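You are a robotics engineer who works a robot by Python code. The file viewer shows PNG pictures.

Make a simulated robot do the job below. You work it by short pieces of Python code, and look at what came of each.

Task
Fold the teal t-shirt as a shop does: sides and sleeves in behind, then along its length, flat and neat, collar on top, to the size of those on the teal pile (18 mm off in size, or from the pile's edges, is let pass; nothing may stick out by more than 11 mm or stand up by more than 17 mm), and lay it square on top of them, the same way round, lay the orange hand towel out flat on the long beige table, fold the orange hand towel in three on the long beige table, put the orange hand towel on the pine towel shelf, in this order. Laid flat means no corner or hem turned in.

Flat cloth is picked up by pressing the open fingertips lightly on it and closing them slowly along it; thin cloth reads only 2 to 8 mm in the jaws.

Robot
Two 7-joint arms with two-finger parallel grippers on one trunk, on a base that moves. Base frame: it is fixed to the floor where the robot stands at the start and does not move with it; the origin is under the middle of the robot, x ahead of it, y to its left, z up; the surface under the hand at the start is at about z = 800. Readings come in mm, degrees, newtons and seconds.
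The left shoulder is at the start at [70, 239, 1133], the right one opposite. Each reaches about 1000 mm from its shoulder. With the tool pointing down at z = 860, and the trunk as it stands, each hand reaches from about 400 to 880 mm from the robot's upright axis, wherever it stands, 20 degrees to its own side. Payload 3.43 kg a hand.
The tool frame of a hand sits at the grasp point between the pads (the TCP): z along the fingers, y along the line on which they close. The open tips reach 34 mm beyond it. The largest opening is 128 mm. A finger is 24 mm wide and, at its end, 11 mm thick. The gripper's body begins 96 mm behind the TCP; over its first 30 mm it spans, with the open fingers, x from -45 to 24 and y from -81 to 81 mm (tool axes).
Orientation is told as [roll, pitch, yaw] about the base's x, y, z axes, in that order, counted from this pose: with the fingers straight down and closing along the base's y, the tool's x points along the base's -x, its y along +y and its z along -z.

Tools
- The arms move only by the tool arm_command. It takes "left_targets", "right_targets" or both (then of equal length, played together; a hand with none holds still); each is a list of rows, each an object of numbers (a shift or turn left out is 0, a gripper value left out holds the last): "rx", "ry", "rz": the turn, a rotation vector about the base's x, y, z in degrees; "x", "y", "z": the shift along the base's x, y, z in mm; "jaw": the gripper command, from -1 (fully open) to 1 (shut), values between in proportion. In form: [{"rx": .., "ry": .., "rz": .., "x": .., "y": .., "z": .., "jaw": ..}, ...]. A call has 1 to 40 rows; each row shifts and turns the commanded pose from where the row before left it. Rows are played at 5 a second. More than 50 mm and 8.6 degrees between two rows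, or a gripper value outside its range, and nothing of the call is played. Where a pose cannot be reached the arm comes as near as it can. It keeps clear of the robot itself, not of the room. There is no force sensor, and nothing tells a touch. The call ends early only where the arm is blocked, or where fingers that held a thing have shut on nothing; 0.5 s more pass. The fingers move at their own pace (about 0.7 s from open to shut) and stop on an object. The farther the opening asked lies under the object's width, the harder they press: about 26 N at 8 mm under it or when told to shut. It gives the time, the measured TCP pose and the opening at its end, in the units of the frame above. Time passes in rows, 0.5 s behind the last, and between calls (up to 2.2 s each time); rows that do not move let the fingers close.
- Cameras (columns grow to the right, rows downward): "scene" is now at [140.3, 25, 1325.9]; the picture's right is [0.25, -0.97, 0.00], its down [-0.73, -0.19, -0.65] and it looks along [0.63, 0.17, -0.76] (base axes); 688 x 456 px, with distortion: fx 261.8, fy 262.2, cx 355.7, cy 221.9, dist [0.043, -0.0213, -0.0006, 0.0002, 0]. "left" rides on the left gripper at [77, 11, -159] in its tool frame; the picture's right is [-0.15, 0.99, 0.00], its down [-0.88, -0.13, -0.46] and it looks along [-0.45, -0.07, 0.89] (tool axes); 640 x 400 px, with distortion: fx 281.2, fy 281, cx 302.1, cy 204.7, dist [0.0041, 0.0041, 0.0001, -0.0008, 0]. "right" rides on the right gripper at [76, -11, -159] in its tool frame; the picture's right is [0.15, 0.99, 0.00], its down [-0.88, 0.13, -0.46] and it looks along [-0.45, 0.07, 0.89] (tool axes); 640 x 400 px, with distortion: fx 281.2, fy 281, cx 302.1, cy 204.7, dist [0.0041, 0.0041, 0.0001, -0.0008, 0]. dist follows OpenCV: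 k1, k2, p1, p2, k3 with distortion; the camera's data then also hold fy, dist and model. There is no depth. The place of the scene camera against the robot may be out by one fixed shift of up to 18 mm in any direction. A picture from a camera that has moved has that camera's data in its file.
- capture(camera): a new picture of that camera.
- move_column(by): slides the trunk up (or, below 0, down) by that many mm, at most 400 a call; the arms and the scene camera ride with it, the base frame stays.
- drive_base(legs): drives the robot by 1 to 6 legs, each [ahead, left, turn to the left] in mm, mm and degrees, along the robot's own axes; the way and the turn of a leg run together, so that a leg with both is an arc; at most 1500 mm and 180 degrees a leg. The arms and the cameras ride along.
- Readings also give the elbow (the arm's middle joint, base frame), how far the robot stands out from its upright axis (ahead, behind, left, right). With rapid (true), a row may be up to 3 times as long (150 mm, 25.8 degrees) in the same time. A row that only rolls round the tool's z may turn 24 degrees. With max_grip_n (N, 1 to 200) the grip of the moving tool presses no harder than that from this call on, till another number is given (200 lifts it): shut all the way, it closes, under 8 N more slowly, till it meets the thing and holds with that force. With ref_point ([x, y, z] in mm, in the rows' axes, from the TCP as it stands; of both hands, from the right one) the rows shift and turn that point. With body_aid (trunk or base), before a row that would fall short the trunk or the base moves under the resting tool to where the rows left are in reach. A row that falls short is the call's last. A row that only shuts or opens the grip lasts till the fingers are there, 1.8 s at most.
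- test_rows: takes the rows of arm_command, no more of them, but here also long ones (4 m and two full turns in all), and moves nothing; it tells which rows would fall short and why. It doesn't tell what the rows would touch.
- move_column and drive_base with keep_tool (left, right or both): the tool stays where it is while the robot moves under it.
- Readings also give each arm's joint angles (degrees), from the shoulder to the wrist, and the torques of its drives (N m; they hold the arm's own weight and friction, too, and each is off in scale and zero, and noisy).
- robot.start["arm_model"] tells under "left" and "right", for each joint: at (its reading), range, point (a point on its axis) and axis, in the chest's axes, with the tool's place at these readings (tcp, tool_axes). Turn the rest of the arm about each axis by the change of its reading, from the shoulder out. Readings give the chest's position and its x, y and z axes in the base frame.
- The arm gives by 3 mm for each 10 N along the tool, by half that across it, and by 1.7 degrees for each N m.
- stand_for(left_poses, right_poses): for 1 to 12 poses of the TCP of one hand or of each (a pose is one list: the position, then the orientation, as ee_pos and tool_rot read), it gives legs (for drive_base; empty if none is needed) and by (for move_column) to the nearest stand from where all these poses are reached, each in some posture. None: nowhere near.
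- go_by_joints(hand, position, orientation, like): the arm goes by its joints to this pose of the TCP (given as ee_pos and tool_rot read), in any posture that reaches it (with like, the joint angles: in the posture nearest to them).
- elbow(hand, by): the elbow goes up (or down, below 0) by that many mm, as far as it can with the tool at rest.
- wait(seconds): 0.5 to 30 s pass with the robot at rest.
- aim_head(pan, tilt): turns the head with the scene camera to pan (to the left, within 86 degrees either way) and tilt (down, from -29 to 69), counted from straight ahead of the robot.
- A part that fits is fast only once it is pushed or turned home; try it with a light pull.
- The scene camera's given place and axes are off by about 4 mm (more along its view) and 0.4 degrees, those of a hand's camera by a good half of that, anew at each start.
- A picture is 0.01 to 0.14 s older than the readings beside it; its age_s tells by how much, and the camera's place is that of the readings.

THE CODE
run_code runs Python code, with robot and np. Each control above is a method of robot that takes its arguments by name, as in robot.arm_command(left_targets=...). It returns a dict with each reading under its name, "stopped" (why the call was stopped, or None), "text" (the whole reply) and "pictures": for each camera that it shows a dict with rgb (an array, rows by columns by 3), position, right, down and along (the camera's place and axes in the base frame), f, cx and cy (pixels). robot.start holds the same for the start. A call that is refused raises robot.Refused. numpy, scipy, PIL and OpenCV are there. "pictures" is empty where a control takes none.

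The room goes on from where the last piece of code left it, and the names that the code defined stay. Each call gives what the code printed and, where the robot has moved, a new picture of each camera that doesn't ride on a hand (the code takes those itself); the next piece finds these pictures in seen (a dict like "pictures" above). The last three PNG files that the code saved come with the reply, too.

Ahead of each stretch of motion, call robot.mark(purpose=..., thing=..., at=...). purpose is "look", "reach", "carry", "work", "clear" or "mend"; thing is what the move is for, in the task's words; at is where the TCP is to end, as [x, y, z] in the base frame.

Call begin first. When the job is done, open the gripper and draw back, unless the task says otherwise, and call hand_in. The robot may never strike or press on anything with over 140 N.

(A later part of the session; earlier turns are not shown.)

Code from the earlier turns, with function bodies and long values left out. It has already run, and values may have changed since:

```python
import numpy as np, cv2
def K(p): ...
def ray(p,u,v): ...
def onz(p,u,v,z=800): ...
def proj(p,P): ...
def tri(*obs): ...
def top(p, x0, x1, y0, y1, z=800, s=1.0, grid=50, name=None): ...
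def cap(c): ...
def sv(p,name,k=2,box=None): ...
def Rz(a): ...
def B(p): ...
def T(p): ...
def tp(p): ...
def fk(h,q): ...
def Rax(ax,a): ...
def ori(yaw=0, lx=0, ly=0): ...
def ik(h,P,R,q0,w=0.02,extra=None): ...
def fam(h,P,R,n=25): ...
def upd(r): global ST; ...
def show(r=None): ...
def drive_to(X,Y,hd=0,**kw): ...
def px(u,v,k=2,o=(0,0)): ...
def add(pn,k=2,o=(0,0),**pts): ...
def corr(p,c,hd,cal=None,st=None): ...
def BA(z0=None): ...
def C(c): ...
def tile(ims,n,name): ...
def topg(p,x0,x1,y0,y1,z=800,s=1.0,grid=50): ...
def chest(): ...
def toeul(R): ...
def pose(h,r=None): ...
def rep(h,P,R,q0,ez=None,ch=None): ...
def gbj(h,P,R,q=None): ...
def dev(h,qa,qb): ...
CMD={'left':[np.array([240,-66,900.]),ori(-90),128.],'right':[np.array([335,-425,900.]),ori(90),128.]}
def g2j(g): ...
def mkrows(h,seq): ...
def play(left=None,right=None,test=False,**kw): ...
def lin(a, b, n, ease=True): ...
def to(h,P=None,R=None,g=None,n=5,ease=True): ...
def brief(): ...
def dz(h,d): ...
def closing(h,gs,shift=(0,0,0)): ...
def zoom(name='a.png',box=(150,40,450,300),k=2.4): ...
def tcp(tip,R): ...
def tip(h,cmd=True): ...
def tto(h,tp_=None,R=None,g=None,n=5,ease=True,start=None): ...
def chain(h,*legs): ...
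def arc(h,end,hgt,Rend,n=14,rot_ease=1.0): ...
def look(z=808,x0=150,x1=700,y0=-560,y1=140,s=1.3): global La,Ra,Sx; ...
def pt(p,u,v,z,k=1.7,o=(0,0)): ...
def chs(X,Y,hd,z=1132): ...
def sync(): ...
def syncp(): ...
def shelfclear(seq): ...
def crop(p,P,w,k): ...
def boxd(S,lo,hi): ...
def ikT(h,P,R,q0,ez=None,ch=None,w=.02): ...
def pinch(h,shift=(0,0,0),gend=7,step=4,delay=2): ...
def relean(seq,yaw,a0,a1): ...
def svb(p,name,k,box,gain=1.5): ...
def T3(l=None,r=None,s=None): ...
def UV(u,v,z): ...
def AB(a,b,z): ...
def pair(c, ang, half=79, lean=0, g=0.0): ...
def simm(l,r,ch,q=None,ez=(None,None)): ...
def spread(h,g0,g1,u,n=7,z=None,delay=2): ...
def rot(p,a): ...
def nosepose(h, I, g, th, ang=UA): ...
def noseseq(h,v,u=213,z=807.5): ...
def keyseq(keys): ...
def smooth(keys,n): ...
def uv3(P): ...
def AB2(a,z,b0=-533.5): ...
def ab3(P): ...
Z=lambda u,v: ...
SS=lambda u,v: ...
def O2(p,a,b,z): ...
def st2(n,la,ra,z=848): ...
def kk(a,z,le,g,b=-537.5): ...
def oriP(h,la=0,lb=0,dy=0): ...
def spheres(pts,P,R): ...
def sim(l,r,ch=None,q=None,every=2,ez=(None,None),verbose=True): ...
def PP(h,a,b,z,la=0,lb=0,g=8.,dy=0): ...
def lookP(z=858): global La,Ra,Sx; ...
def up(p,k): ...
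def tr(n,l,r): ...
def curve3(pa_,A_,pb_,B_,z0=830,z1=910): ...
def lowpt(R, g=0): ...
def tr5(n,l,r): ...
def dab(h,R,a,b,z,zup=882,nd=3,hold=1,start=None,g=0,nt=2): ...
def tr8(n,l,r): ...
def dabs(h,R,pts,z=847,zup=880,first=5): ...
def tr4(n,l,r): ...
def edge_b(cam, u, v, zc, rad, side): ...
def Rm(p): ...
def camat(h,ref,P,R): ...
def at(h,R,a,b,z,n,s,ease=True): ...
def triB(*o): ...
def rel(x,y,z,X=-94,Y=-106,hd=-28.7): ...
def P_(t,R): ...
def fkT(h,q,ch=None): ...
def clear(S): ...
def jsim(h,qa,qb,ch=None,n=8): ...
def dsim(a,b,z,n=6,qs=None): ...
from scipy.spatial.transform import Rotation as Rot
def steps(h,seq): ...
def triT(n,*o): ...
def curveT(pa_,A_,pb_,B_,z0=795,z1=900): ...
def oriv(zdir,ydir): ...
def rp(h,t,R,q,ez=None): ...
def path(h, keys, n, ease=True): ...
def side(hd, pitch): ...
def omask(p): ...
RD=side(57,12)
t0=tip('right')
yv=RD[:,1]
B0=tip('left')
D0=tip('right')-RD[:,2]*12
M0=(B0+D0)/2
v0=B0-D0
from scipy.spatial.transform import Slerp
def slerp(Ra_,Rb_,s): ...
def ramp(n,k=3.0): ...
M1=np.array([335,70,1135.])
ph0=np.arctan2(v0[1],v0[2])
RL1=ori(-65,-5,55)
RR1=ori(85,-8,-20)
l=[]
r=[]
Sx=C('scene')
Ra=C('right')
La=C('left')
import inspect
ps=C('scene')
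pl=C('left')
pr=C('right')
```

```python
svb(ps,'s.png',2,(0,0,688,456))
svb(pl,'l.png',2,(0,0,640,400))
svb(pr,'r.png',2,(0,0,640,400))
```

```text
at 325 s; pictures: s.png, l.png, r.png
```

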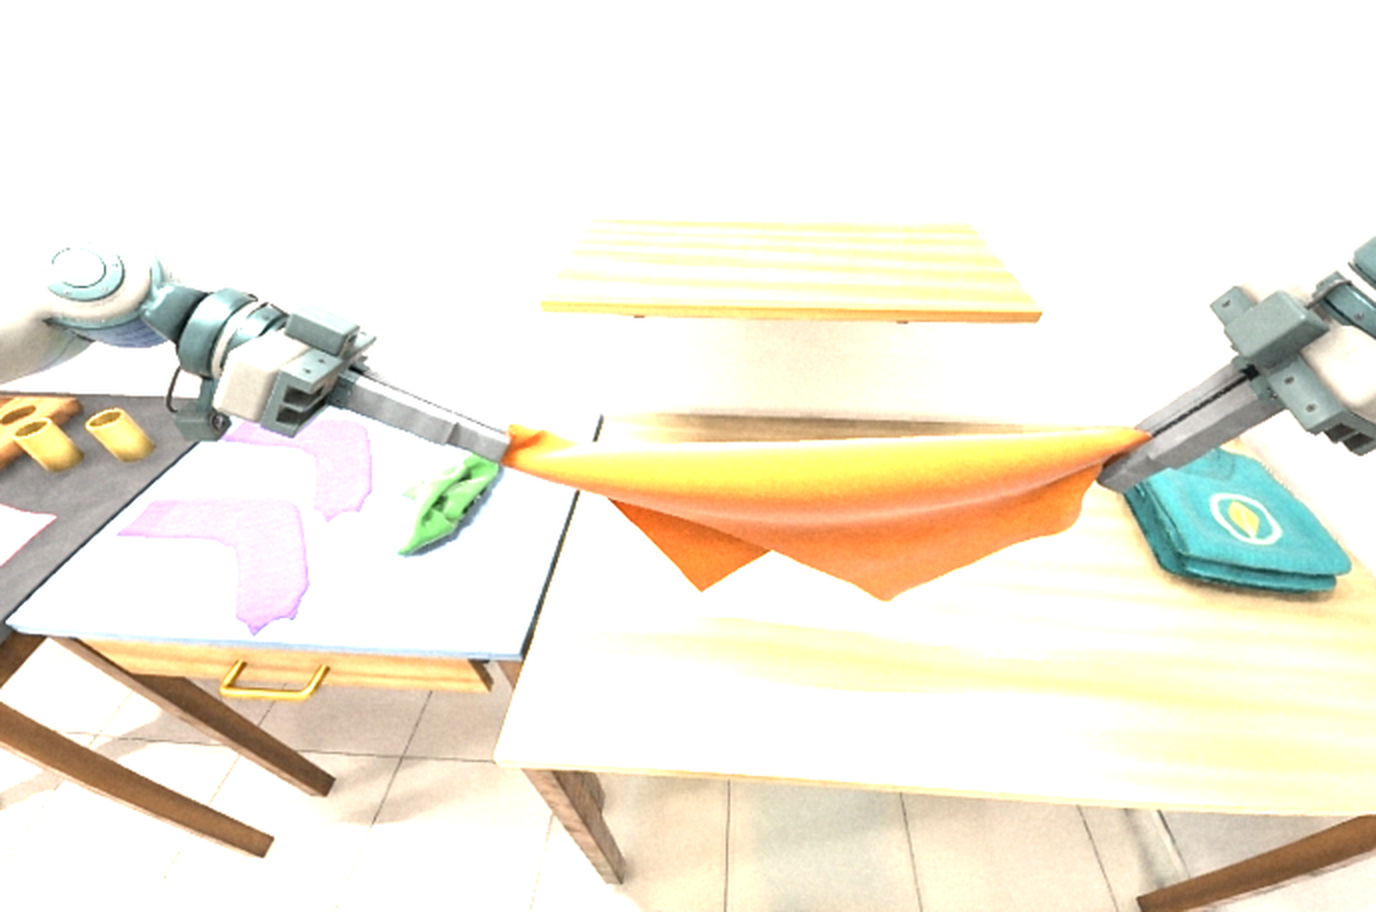

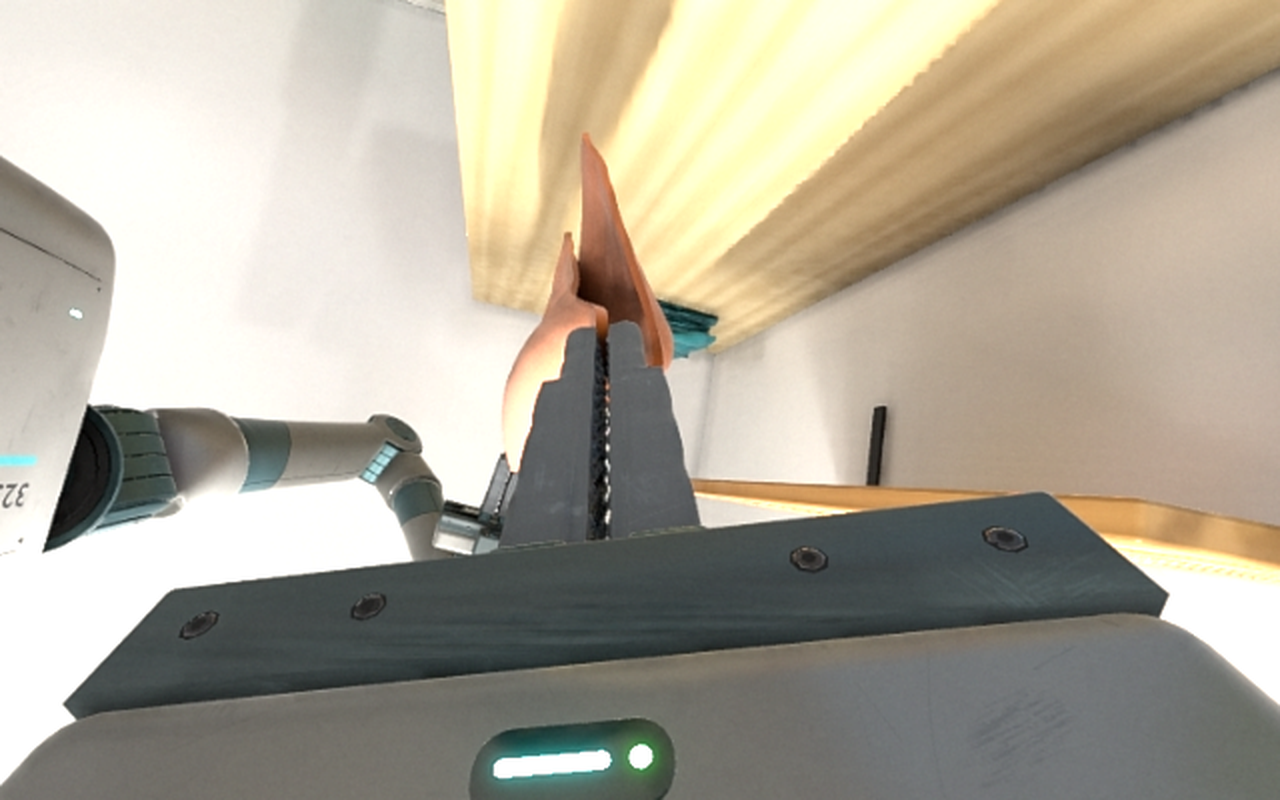

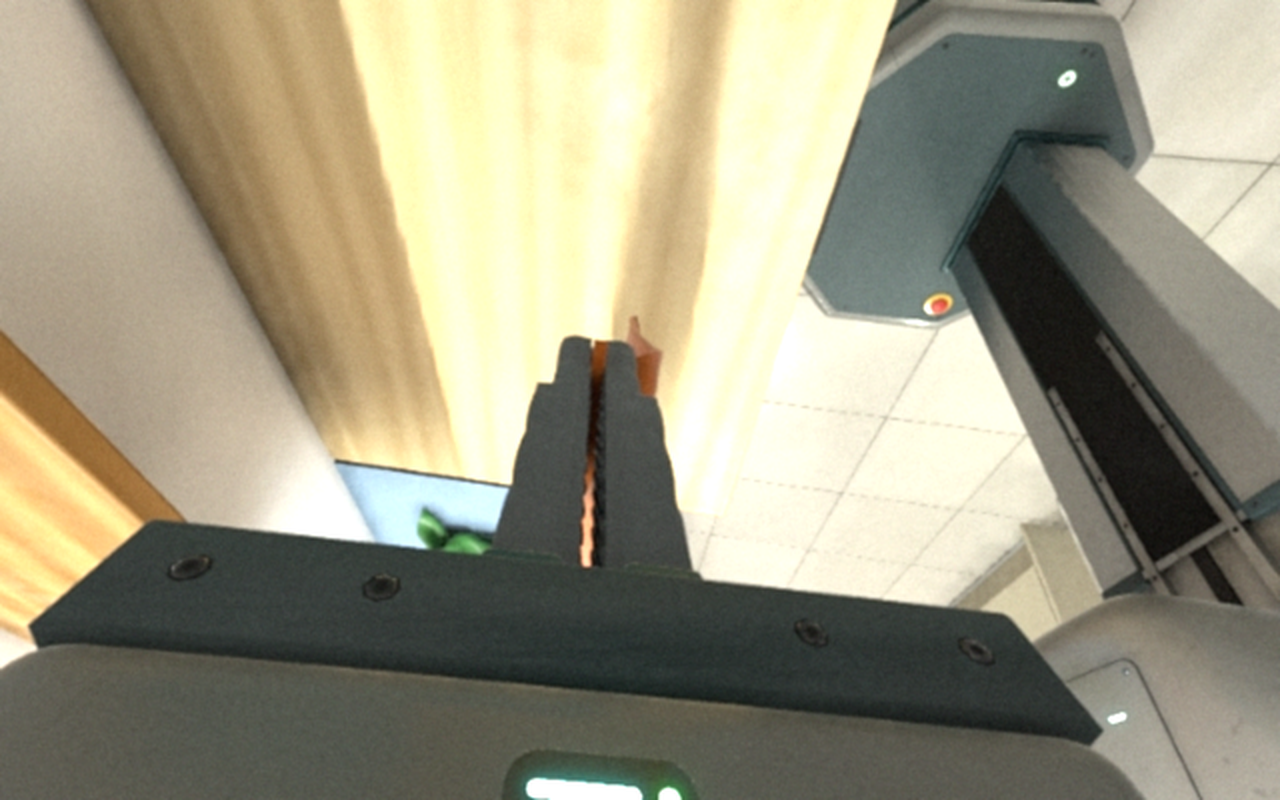

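```python
ch=chs(-230,70,0,1247)
dv=np.array([-95,-60,0.])
save={h:list(CMD[h]) for h in CMD}
for h in('left','right'): CMD[h]=[CMD[h][0]+dv,CMD[h][1],CMD[h][2]]
print(tip('left'),tip('right'))
def laydiag():
    tl,tr=tip('left'),tip('right');gl,gr=CMD['left'][2],CMD['right'][2]
    L=path('left',[(tl+[15,0,-85],ori(-60,-5,55),gl),(tl+[130,-3,-190],ori(-35,-5,50),gl),(tl+[262,-6,-265],ori(-10,-8,45),gl)],16)
    R_=path('right',[(tr+[15,0,-80],ori(83,-8,-20),gr),(tr+[130,3,-190],ori(72,-4,-23),gr),(tr+[262,6,-285],ori(60,0,-27),gr)],16)
    return L,R_
L,R_=laydiag()
print(steps('left',L),steps('right',R_))
q=sim(L,R_,ch=ch,every=4)
qr=rp('right',(280,-60,860),ori(55,0,0),q['right'])
qr=rp('right',(280,-60,801),ori(55,-3,2),qr)
qr=rp('right',(400,-150,1000),ori(75,-15,-5),qr)
qr=rp('right',(510,-200,1130),ori(90,-30,-10),qr)
qr=rp('right',(360,-200,950),ori(90,-30,-10),qr)
qr=rp('right',(230,-200,815),ori(90,-35,-10),qr)
ql=rp('left',(480,240,1000),ori(30,-20,30),q['left'])
ql=rp('left',(510,220,1130),ori(70,-30,15),ql)
ql=rp('left',(360,220,950),ori(70,-30,15),ql)
ql=rp('left',(230,220,815),ori(70,-35,15),ql)
for h in save: CMD[h]=save[h]
print({h:[j['range'] for j in robot.start['arm_model'][h]['joints']] if 'joints' in robot.start['arm_model'][h] else list(robot.start['arm_model'][h].keys()) for h in ('left','right')})
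```

```text
[ 240.  270. 1135.] [ 241.63632382 -245.90919045 1123.83811299]
(np.float64(30.4), np.float64(5.2)) (np.float64(31.6), np.float64(2.8))
0  l q[103, 77, -100, 125, 135, -50, -32] e0 el[-30, 718, 1273] r q[61, 66, -31, 126, 104, -102, -26] e0 el[25, -554, 1177] rw/bw/shelf/arms/table [182, 494, 239, 527, 336]
4  l q[94, 73, -106, 120, 133, -42, -36] e0 el[-3, 709, 1250] r q[49, 66, -35, 123, 93, -92, -31] e0 el[9, -553, 1140] rw/bw/shelf/arms/table [183, 471, 217, 527, 259]
8  l q[90, 61, -109, 103, 137, -41, -27] e0 el[80, 667, 1237] r q[50, 55, -41, 103, 87, -91, -35] e0 el[62, -508, 1094] rw/bw/shelf/arms/table [228, 370, 154, 522, 188]
12  l q[86, 48, -111, 82, 143, -43, -17] e0 el[149, 608, 1214] r q[54, 42, -45, 75, 83, -90, -42] e0 el[125, -443, 1070] rw/bw/shelf/arms/table [293, 272, 132, 518, 129]
15  l q[83, 41, -111, 69, 146, -46, -13] e0 el[182, 568, 1198] r q[58, 35, -46, 56, 82, -89, -49] e0 el[167, -395, 1074] rw/bw/shelf/arms/table [336, 221, 109, 504, 105]
right (280, -60, 860) [49.0, 28.0, -56.0, 116.0, 61.0, -114.0, 16.0] err 0.0 elb [152.0, -347.0, 1006.0] {'rw': 382, 'bw': 446, 'shelf': 224, 'table': 133}
right (280, -60, 801) [45.0, 28.0, -61.0, 115.0, 52.0, -109.0, 15.0] err 0.0 elb [133.0, -349.0, 984.0] {'rw': 379, 'bw': 454, 'shelf': 248, 'table': 104}
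right (400, -150, 1000) [62.0, 39.0, -48.0, 112.0, 66.0, -107.0, -17.0] err 0.0 elb [162.0, -422.0, 1105.0] {'rw': 313, 'bw': 362, 'shelf': 102, 'table': 230}
right (510, -200, 1130) [73.0, 41.0, -45.0, 99.0, 65.0, -97.0, -46.0] err 0.0 elb [172.0, -437.0, 1171.0] {'rw': 298, 'bw': 293, 'shelf': 37, 'table': 292}
right (360, -200, 950) [46.0, 56.0, -46.0, 129.0, 54.0, -84.0, -31.0] err 0.0 elb [45.0, -514.0, 1084.0] {'rw': 221, 'bw': 443, 'shelf': 188, 'table': 214}
right (230, -200, 815) [16.0, 64.0, -53.0, 142.0, 19.0, -69.0, -17.0] err 0.0 elb [-78.0, -545.0, 1050.0] {'rw': 191, 'bw': 580, 'shelf': 371, 'table': 95}
left (480, 240, 1000) [121.0, 34.0, -147.0, 99.0, 143.0, -19.0, 49.0] err 0.0 elb [169.0, 534.0, 1414.0] {'rw': 1050, 'bw': 310, 'shelf': 50, 'table': 252}
left (510, 220, 1130) [136.0, 24.0, -147.0, 101.0, 114.0, -26.0, 126.0] err 0.0 elb [140.0, 466.0, 1516.0] {'rw': 979, 'bw': 291, 'shelf': 37, 'table': 387}
left (360, 220, 950) [104.0, 45.0, -121.0, 130.0, 48.0, -53.0, 172.0] err 0.0 elb [161.0, 591.0, 1309.0] {'rw': 979, 'bw': 441, 'shelf': 187, 'table': 207}
left (230, 220, 815) [56.0, 51.0, -101.0, 142.0, 10.0, -75.0, 172.0] err 0.0 elb [85.0, 620.0, 1078.0] {'rw': 978, 'bw': 580, 'shelf': 371, 'table': 85}
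{'left': ['at', 'range', 'point', 'axis', 'slides', 'tcp', 'tool_axes'], 'right': ['at', 'range', 'point', 'axis', 'slides', 'tcp', 'tool_axes']}
at 325 s; pictures: none, as the robot has not moved
```

```python
print(np.array(robot.start['arm_model']['left']['range']).round().tolist())
for hang,fin in [(ori(65,-12,12),ori(55,-25,25)),(ori(55,-15,25),ori(45,-25,32)),(ori(75,-5,5),ori(60,-25,20))]:
    ql=q['left']
    R0_=ori(-10,-8,45)
    for s in(.33,.66,1):
        ql=rp('left',tuple(np.round(np.array([500,262,870])*(1-s)+np.array([500,220,1130])*s).astype(int).tolist()),slerp(R0_,hang,s),ql)
    for s in(.33,.66,1):
        ql=rp('left',tuple(np.round(np.array([500,220,1130])*(1-s)+np.array([230,220,815])*s).astype(int).tolist()),slerp(hang,fin,s),ql)
    print()
```

```text
[[-66.0, 170.0], [-23.0, 147.0], [-147.0, 147.0], [2.0, 144.0], [-164.0, 164.0], [-115.0, 115.0], [-172.0, 172.0]]
left (500, 248, 956) [108.0, 38.0, -135.0, 87.0, 146.0, -30.0, 26.0] err 0.0 elb [185.0, 555.0, 1334.0] {'rw': 1061, 'bw': 285, 'shelf': 40, 'table': 205}
left (500, 234, 1042) [125.0, 28.0, -147.0, 91.0, 145.0, -31.0, 63.0] err 0.0 elb [177.0, 490.0, 1449.0] {'rw': 1039, 'bw': 273, 'shelf': 19, 'table': 310}
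left (500, 220, 1130) [133.0, 18.0, -147.0, 83.0, 146.0, -49.0, 94.0] err 0.0 elb [165.0, 425.0, 1508.0] {'rw': 974, 'bw': 255, 'shelf': 38, 'table': 417}
left (411, 220, 1026) [131.0, 28.0, -147.0, 111.0, 111.0, -27.0, 122.0] err 0.0 elb [155.0, 493.0, 1480.0] {'rw': 989, 'bw': 356, 'shelf': 97, 'table': 303}
left (322, 220, 922) [108.0, 45.0, -131.0, 129.0, 55.0, -40.0, 158.0] err 0.0 elb [154.0, 594.0, 1328.0] {'rw': 1005, 'bw': 458, 'shelf': 210, 'table': 188}
left (230, 220, 815) [81.0, 53.0, -126.0, 137.0, 16.0, -48.0, 170.0] err 0.0 elb [117.0, 633.0, 1186.0] {'rw': 1022, 'bw': 561, 'shelf': 350, 'table': 76}

left (500, 248, 956) [102.0, 41.0, -126.0, 84.0, 145.0, -35.0, 20.0] err 0.0 elb [179.0, 571.0, 1301.0] {'rw': 1063, 'bw': 283, 'shelf': 42, 'table': 197}
left (500, 234, 1042) [120.0, 35.0, -140.0, 90.0, 150.0, -32.0, 48.0] err 0.0 elb [172.0, 533.0, 1410.0] {'rw': 1045, 'bw': 276, 'shelf': 18, 'table': 294}
left (500, 220, 1130) [132.0, 26.0, -147.0, 88.0, 155.0, -40.0, 74.0] err 0.0 elb [154.0, 477.0, 1492.0] {'rw': 1025, 'bw': 265, 'shelf': 39, 'table': 396}
left (411, 220, 1026) [129.0, 35.0, -147.0, 112.0, 116.0, -19.0, 101.0] err 0.0 elb [142.0, 541.0, 1451.0] {'rw': 1029, 'bw': 364, 'shelf': 104, 'table': 284}
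left (322, 220, 922) [101.0, 53.0, -125.0, 128.0, 55.0, -33.0, 141.0] err 0.0 elb [120.0, 635.0, 1286.0] {'rw': 1030, 'bw': 463, 'shelf': 216, 'table': 172}
left (230, 220, 815) [73.0, 59.0, -118.0, 135.0, 16.0, -38.0, 153.0] err 0.0 elb [72.0, 661.0, 1162.0] {'rw': 1031, 'bw': 565, 'shelf': 355, 'table': 63}

left (500, 248, 956) [111.0, 35.0, -140.0, 87.0, 148.0, -29.0, 30.0] err 0.0 elb [191.0, 536.0, 1357.0] {'rw': 1059, 'bw': 282, 'shelf': 36, 'table': 211}
left (500, 234, 1042) [125.0, 24.0, -147.0, 88.0, 141.0, -37.0, 75.0] err 0.0 elb [185.0, 464.0, 1457.0] {'rw': 1018, 'bw': 263, 'shelf': 10, 'table': 321}
left (500, 220, 1130) [130.0, 13.0, -147.0, 74.0, 147.0, -61.0, 103.0] err 0.0 elb [185.0, 383.0, 1498.0] {'rw': 945, 'bw': 235, 'shelf': 33, 'table': 430}
left (411, 220, 1026) [131.0, 23.0, -147.0, 107.0, 119.0, -35.0, 126.0] err 0.0 elb [166.0, 455.0, 1491.0] {'rw': 962, 'bw': 343, 'shelf': 84, 'table': 315}
left (322, 220, 922) [112.0, 39.0, -134.0, 128.0, 61.0, -43.0, 165.0] err 0.0 elb [174.0, 561.0, 1356.0] {'rw': 981, 'bw': 450, 'shelf': 202, 'table': 198}
left (230, 220, 815) [79.0, 50.0, -122.0, 139.0, 21.0, -57.0, 172.0] err 0.0 elb [130.0, 620.0, 1177.0] {'rw': 1002, 'bw': 560, 'shelf': 347, 'table': 84}
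at 325 s; pictures: none, as the robot has not moved
```

```python
robot.mark(purpose='work',thing='orange hand towel',at=B(tcp([495,262,870],ori(-10,-8,45))).tolist())
r=drive_to(-230,70,0); sync(); brief()
print(tip('left'),tip('right'))
tl,tr=tip('left'),tip('right');gl,gr=CMD['left'][2],CMD['right'][2]
print(gl,gr)
L=path('left',[(tl+[15,0,-85],ori(-60,-5,55),gl),(tl+[128,-3,-190],ori(-35,-5,50),gl),(tl+[256,-6,-265],ori(-10,-8,45),gl)],16)
R_=path('right',[(tr+[15,0,-80],ori(83,-8,-20),gr),(tr+[128,3,-190],ori(72,-4,-23),gr),(tr+[256,6,-280],ori(60,0,-27),gr)],16)
sim(L,R_,every=4,verbose=False)
ps=C('scene'); svb(ps,'s0.png',2,(0,0,688,456),1.0)
```

```text
left [ 240.6  297.8 1154.2] d [0. 0. 0.] rot err [0. 0. 0.] gap 2.6 elb [ -33.  717. 1275.] q [ 105.   77. -100.  124.  135.  -50.  -31.] tq [13.9, -3.75, 8.01, -0.58, 0.39, 0.51, 0.05]
right [ 242.  -257.1 1155.2] d [0. 0. 0.] rot err [0. 0. 0.] gap 3.3 elb [  30. -551. 1181.] q [  62.   65.  -31.  124.  105. -103.  -26.] tq [15.04, 8.84, 7.1, -1.0, 0.02, 0.17, -0.08]
t 327.3 chest [-225.9   68.1 1247.3]
[ 243.26089334  270.0015279  1134.80327179] [ 246.56380606 -245.46783938 1123.59311489]
0 0
min rw/bw/shelf/arms/table [184. 222. 111. 504. 105.]
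at 328 s; pictures: scene, s0.png
```

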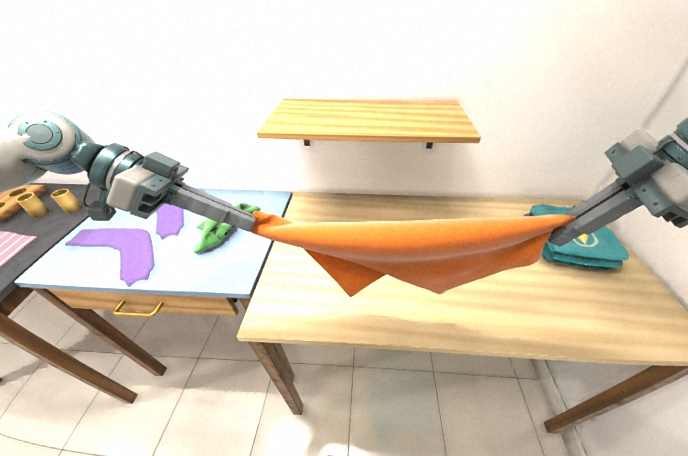

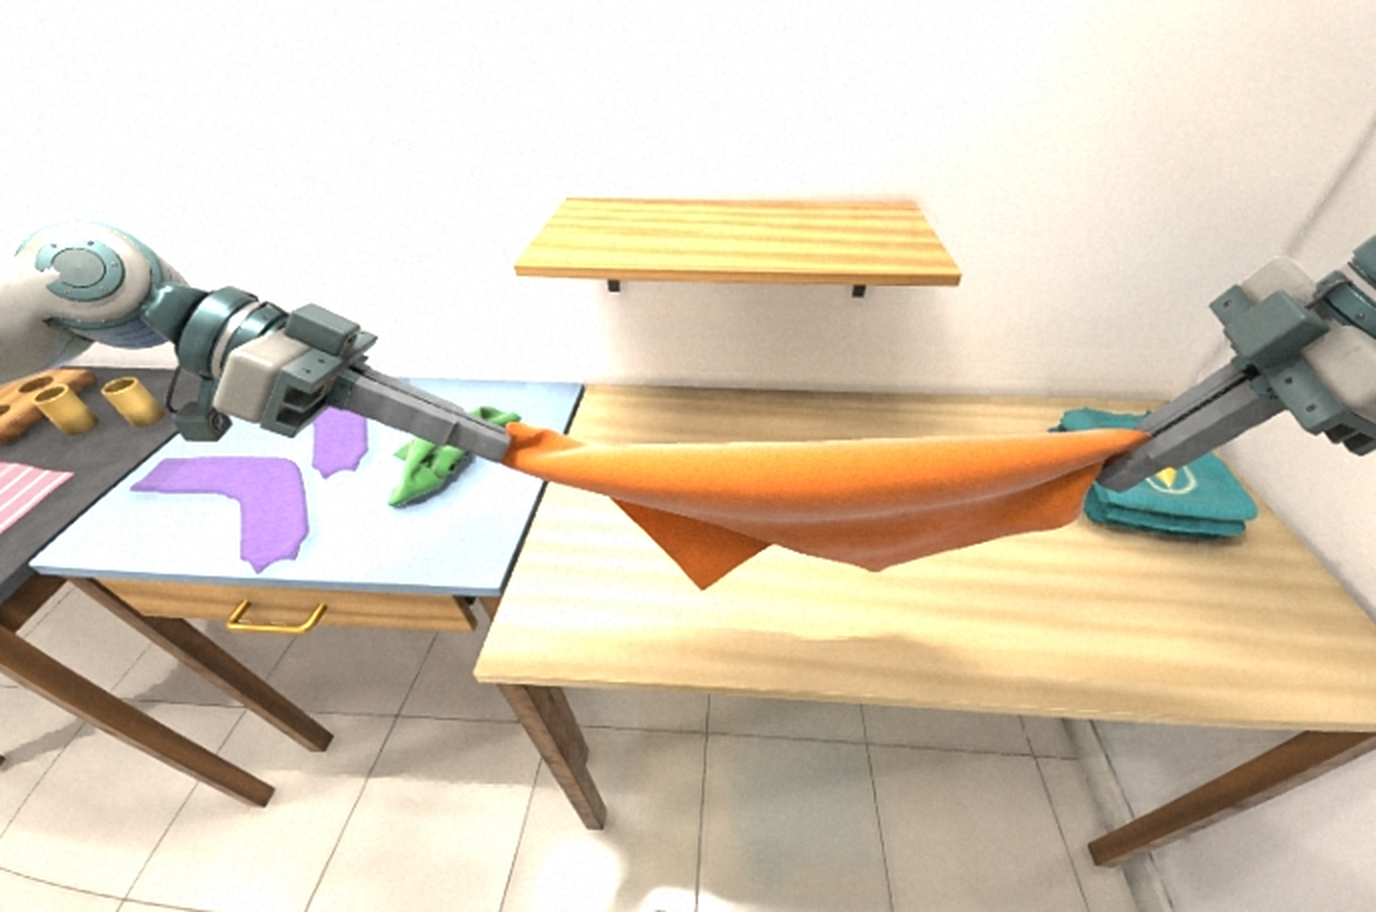

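```python
L=path('left',[(tl+[8,0,-70],ori(-62,-5,55),gl),(tl+[70,-1,-118],ori(-52,-5,53),gl),(tl+[150,-3,-178],ori(-35,-5,50),gl)],10)
R_=path('right',[(tr+[8,0,-68],ori(84,-8,-20),gr),(tr+[70,1,-116],ori(79,-6,-21),gr),(tr+[150,3,-180],ori(72,-4,-23),gr)],10)
print(steps('left',L),steps('right',R_))
r=play(L,R_); brief()
ps=C('scene'); svb(ps,'s0.png',3,(200,150,600,380),1.0)
svb(C('left'),'l.png',2,(0,0,640,400),1.0)
svb(C('right'),'r.png',2,(0,0,640,400),1.0)
```

```text
(np.float64(33.4), np.float64(5.4)) (np.float64(34.5), np.float64(2.7))
left [390.5 292.4 978.4] d [-0.2 -0.6 -0.1] rot err [ 0.1 -0.1  0.1] gap 2.6 elb [ 100.  650. 1239.] q [  91.   57. -109.   96.  140.  -44.  -25.] tq [21.48, 0.08, 8.53, 0.31, 0.47, 0.19, 0.02]
right [ 394.4 -256.1  974.2] d [ 0.2 -0.4 -0.6] rot err [ 0.  -0.3  0.2] gap 3.3 elb [  84. -490. 1091.] q [ 52.  51. -40.  96.  85. -93. -37.] tq [20.39, 9.63, 8.19, 2.52, 0.12, 0.13, 0.02]
t 332.3 chest [-224.5   67.9 1245.7]
at 333 s; pictures: scene, s0.png, l.png, r.png
```

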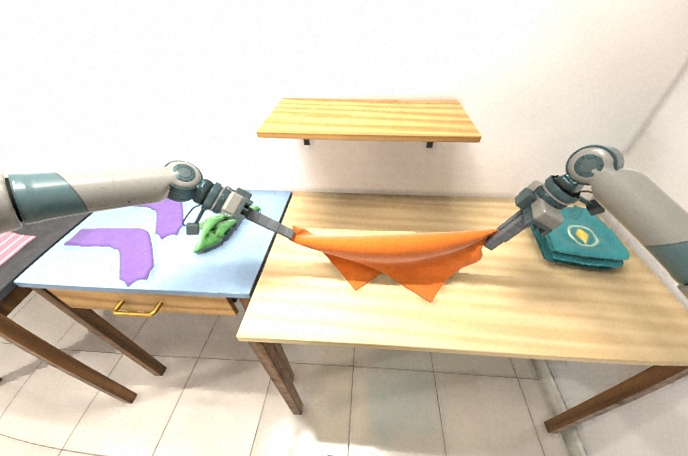

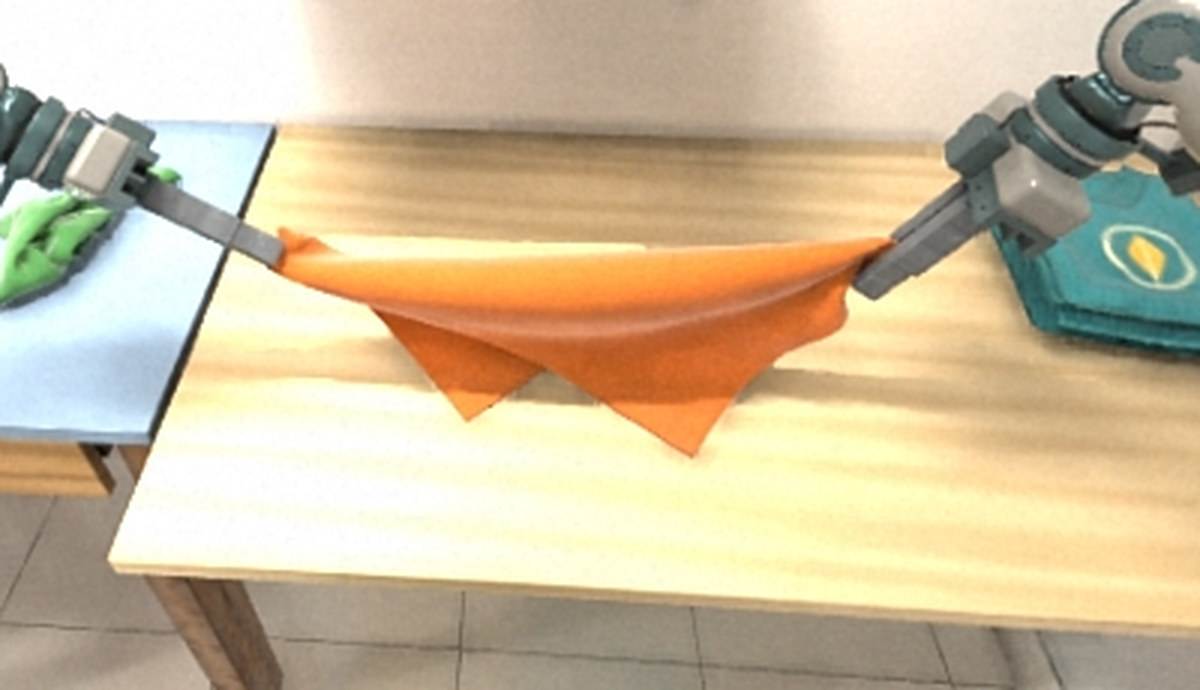

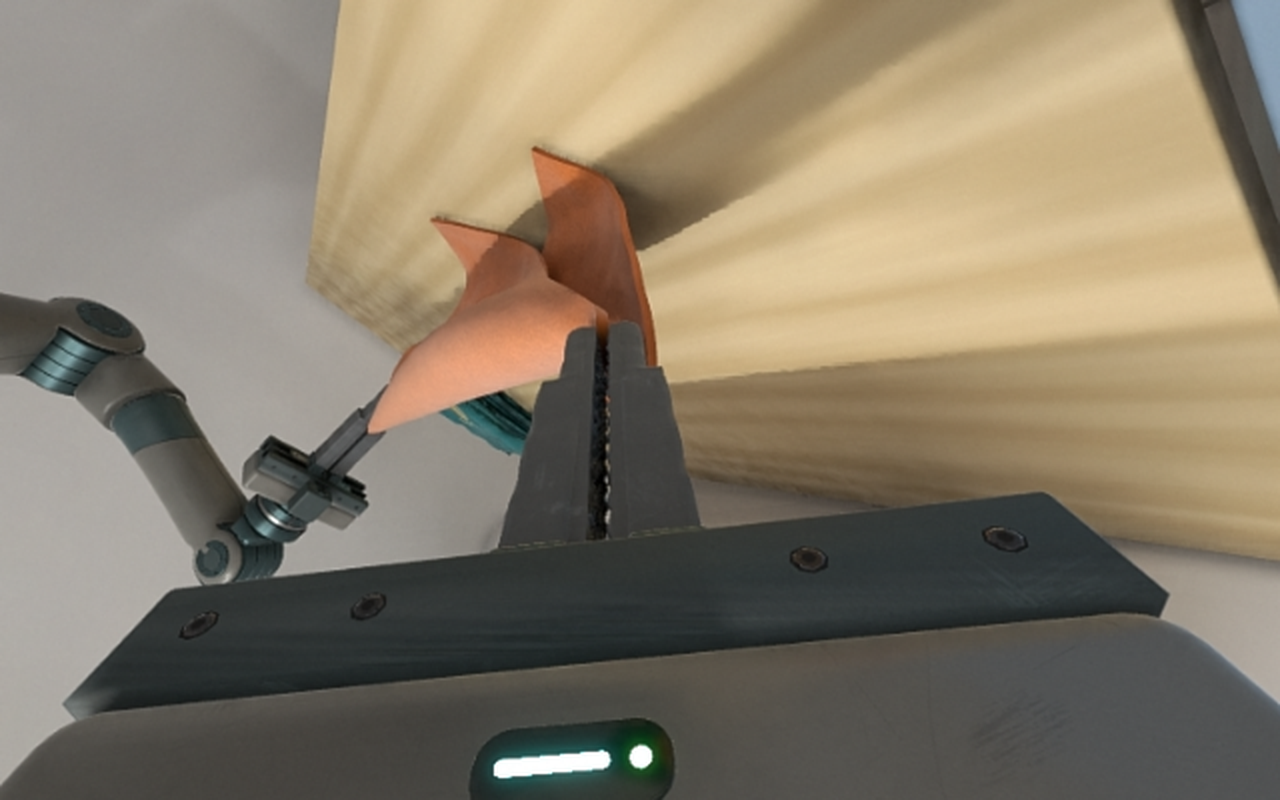

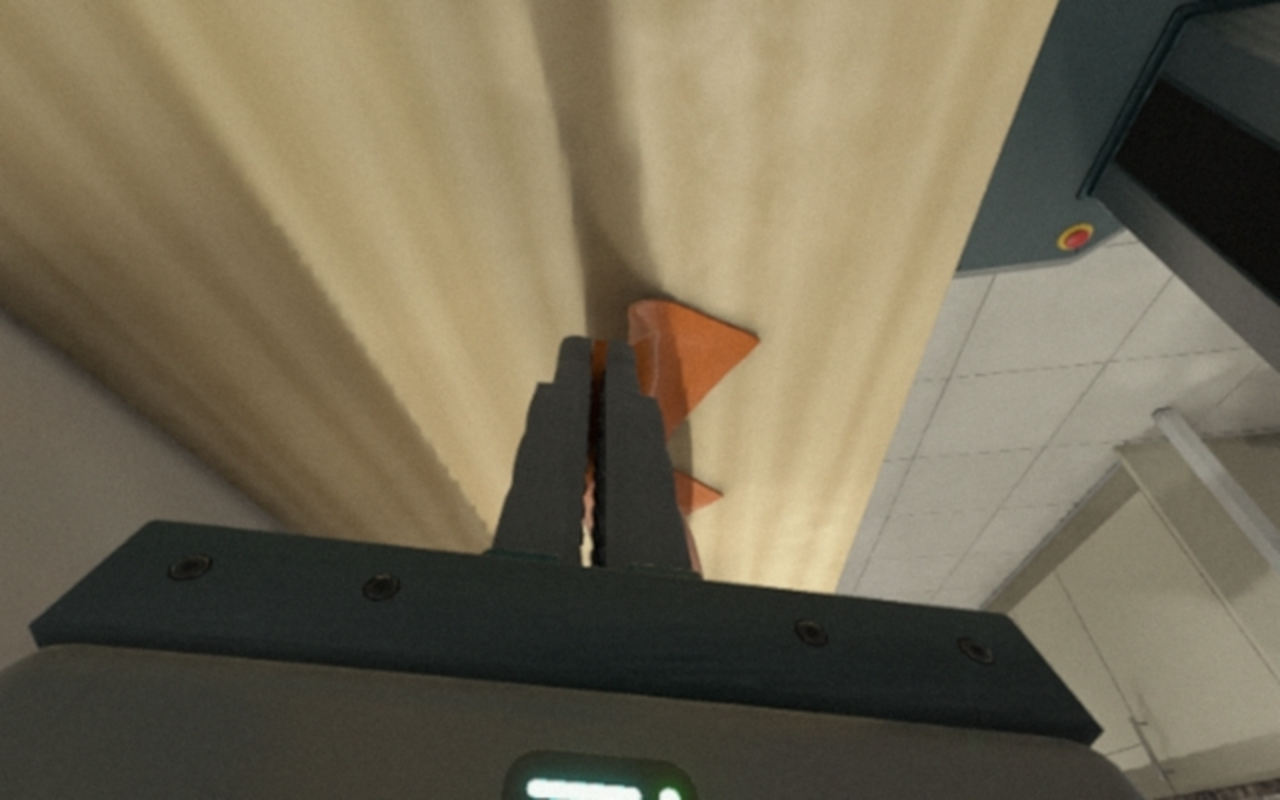

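```python
L=path('left',[(tl+[210,-5,-235],ori(-20,-7,47),gl),(tl+[252,-6,-270],ori(-10,-8,45),gl)],7)
R_=path('right',[(tr+[210,5,-243],ori(65,-2,-25),gr),(tr+[252,8,-288],ori(60,0,-27),gr)],7)
print(steps('left',L),steps('right',R_))
r=play(L,R_); brief()
ps=C('scene'); svb(ps,'s0.png',3,(200,150,600,380),1.0)
top(ps,150,650,-400,400,z=803,s=1.5,grid=50,name='t.png')
svb(C('right'),'r.png',2,(0,0,640,400),1.0)
```

```text
(np.float64(27.0), np.float64(4.9)) (np.float64(30.3), np.float64(2.9))
left [490.9 287.7 888.6] d [-0.1 -0.3  0.1] rot err [-0.1 -0.1  0. ] gap 2.6 elb [ 168.  578. 1184.] q [  81.   43. -105.   72.  139.  -47.   -9.] tq [26.23, 1.5, 7.2, -0.39, 0.51, 0.13, 0.01]
right [ 498.5 -252.7  865.1] d [-0.   0.2 -0.8] rot err [ 0.1 -0.2  0.1] gap 3.3 elb [ 157. -400. 1067.] q [ 57.  35. -44.  59.  81. -89. -48.] tq [26.22, 6.85, 6.15, 3.96, 0.34, -0.04, 0.0]
t 335.0 chest [-223.7   68.  1246.4]
at 335 s; pictures: scene, s0.png, t.png, r.png
```

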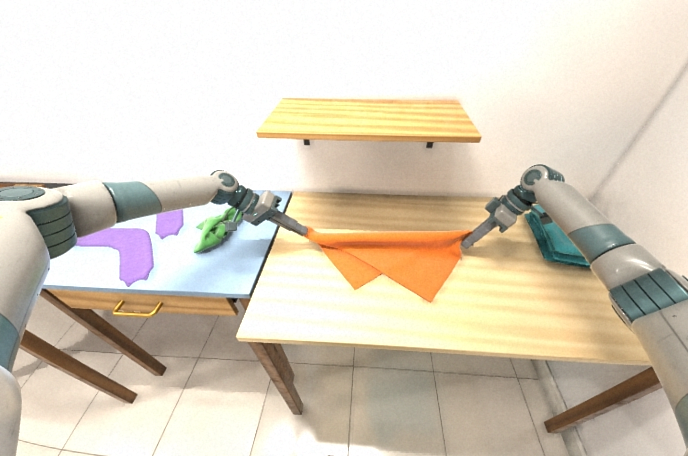

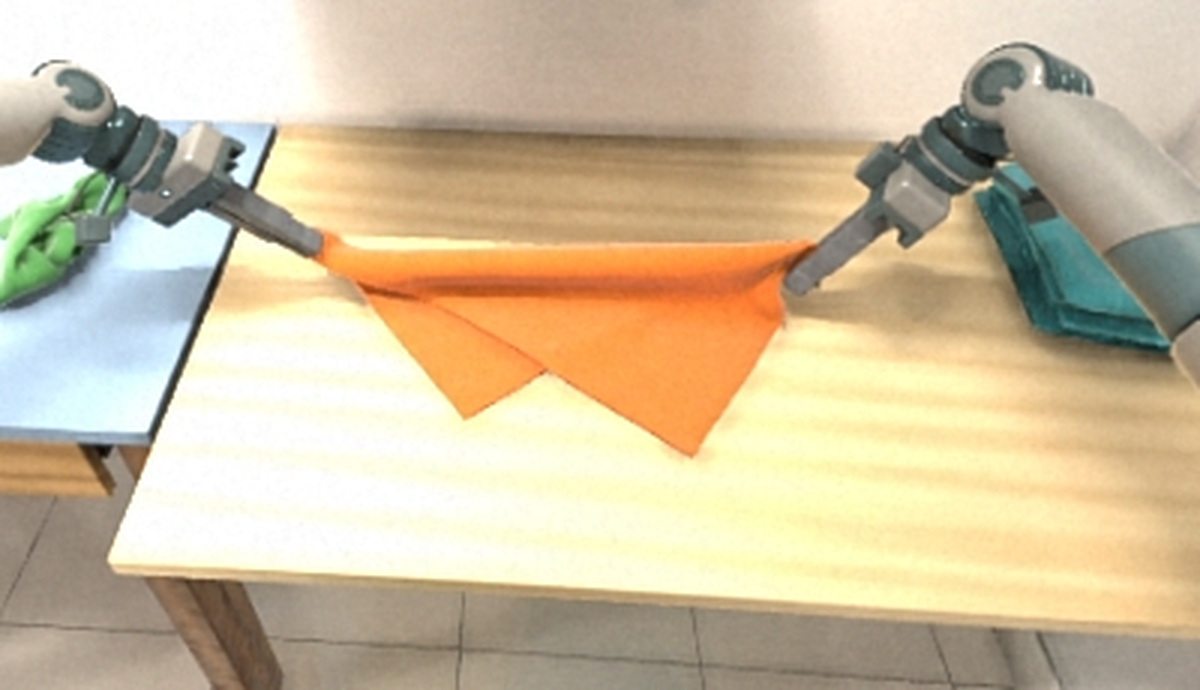

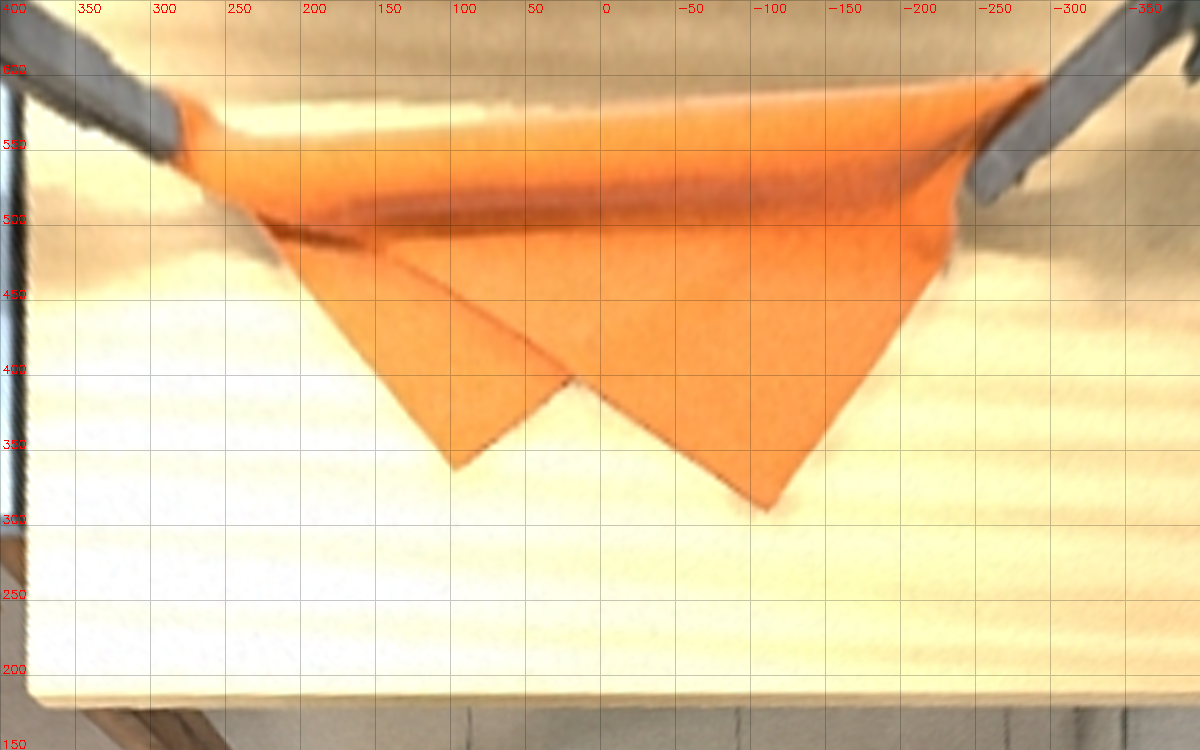

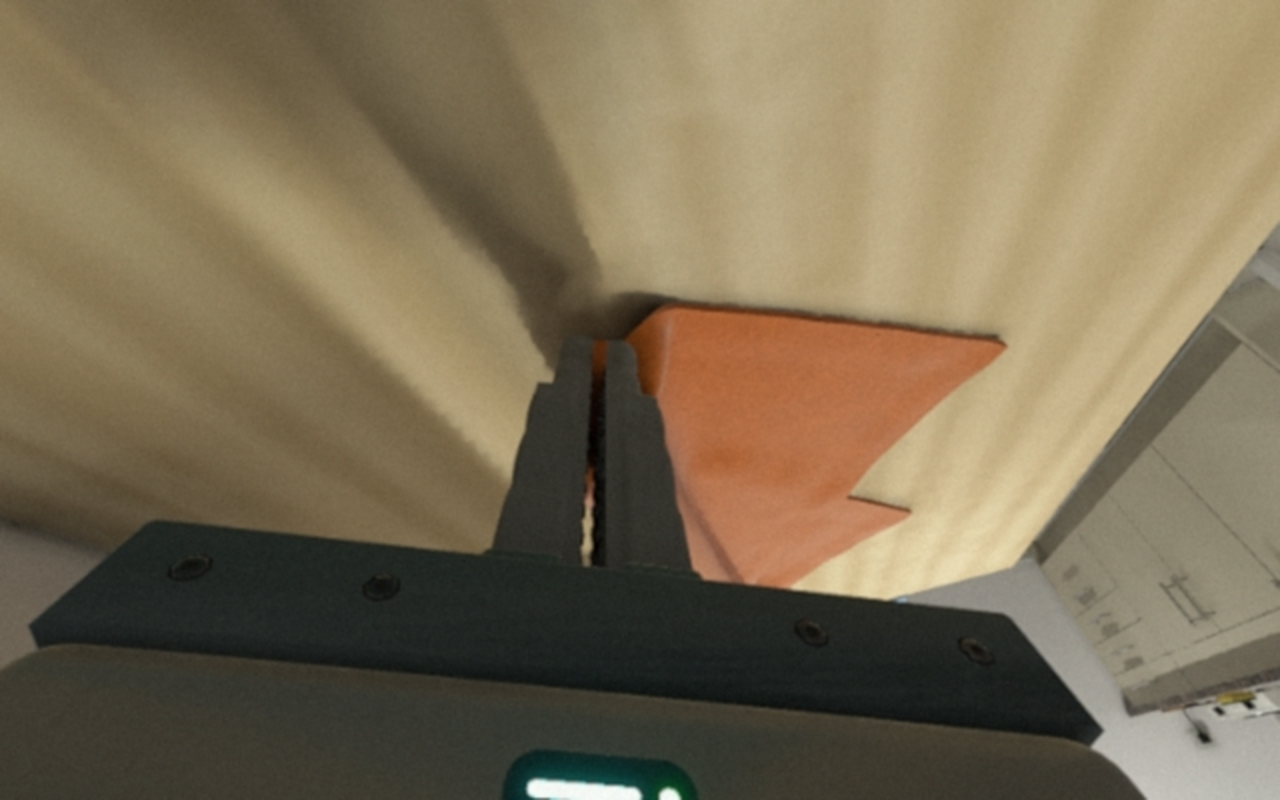

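```python
uo=np.array([-0.823,0.568,0]); ue=np.array([0.568,0.823,0])
Rp=ori(55.4,-2.9,2.0)
robot.mark(purpose='reach',thing='orange hand towel',at=B(tcp([328,-100,801.2],Rp)).tolist())
t=tip('right')
R1=chain('right',dict(tp_=t+[22,0,-6],n=2),dict(tp_=t+[26,-2,-6],g=36,n=2))
sv=CMD['right'];CMD['right']=list(R1[-1])
R2=path('right',[(t+[28,-32,25],ori(60,0,-25),36),(t+[-30,-10,85],ori(58,-1,-16),36),(np.array([360,-130,895]),ori(56,-2,-3),36),(np.array([328,-100,842]),Rp,36)],13)
CMD['right']=sv
print(steps('right',R1+R2)); sim(None,R1+R2,verbose=False)
r=play(None,R1+R2); brief()
ps=C('scene'); pr=C('right')
svb(ps,'s0.png',3,(200,150,600,380),1.0)
top(pr,250,420,-200,0,z=803,s=5,grid=10,name='t.png')
svb(pr,'r.png',2,(0,0,640,400),1.0)
```

```text
(np.float64(40.4), np.float64(3.9))
min rw/bw/shelf/arms/table [304. 199.  92. 365. 100.]
left [491.  288.  888.3] d [ 0.   0.  -0.2] rot err [-0.1 -0.1  0. ] gap 2.6 elb [ 168.  577. 1184.] q [  80.   43. -105.   71.  140.  -47.  -10.] tq [26.74, 2.23, 7.68, -0.01, 0.56, 0.03, 0.0]
right [326.1 -98.9 875.7] d [-0.2 -0.1 -0.2] rot err [-0.  -0.1  0.2] gap 36.3 elb [ 160. -390. 1063.] q [  58.   35.  -68.  111.   63. -102.   12.] tq [21.45, 3.99, 7.94, 3.16, -0.07, -0.19, -0.07]
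t 339.7 chest [-223.9   68.6 1247.9]
at 340 s; pictures: scene, s0.png, t.png, r.png
```

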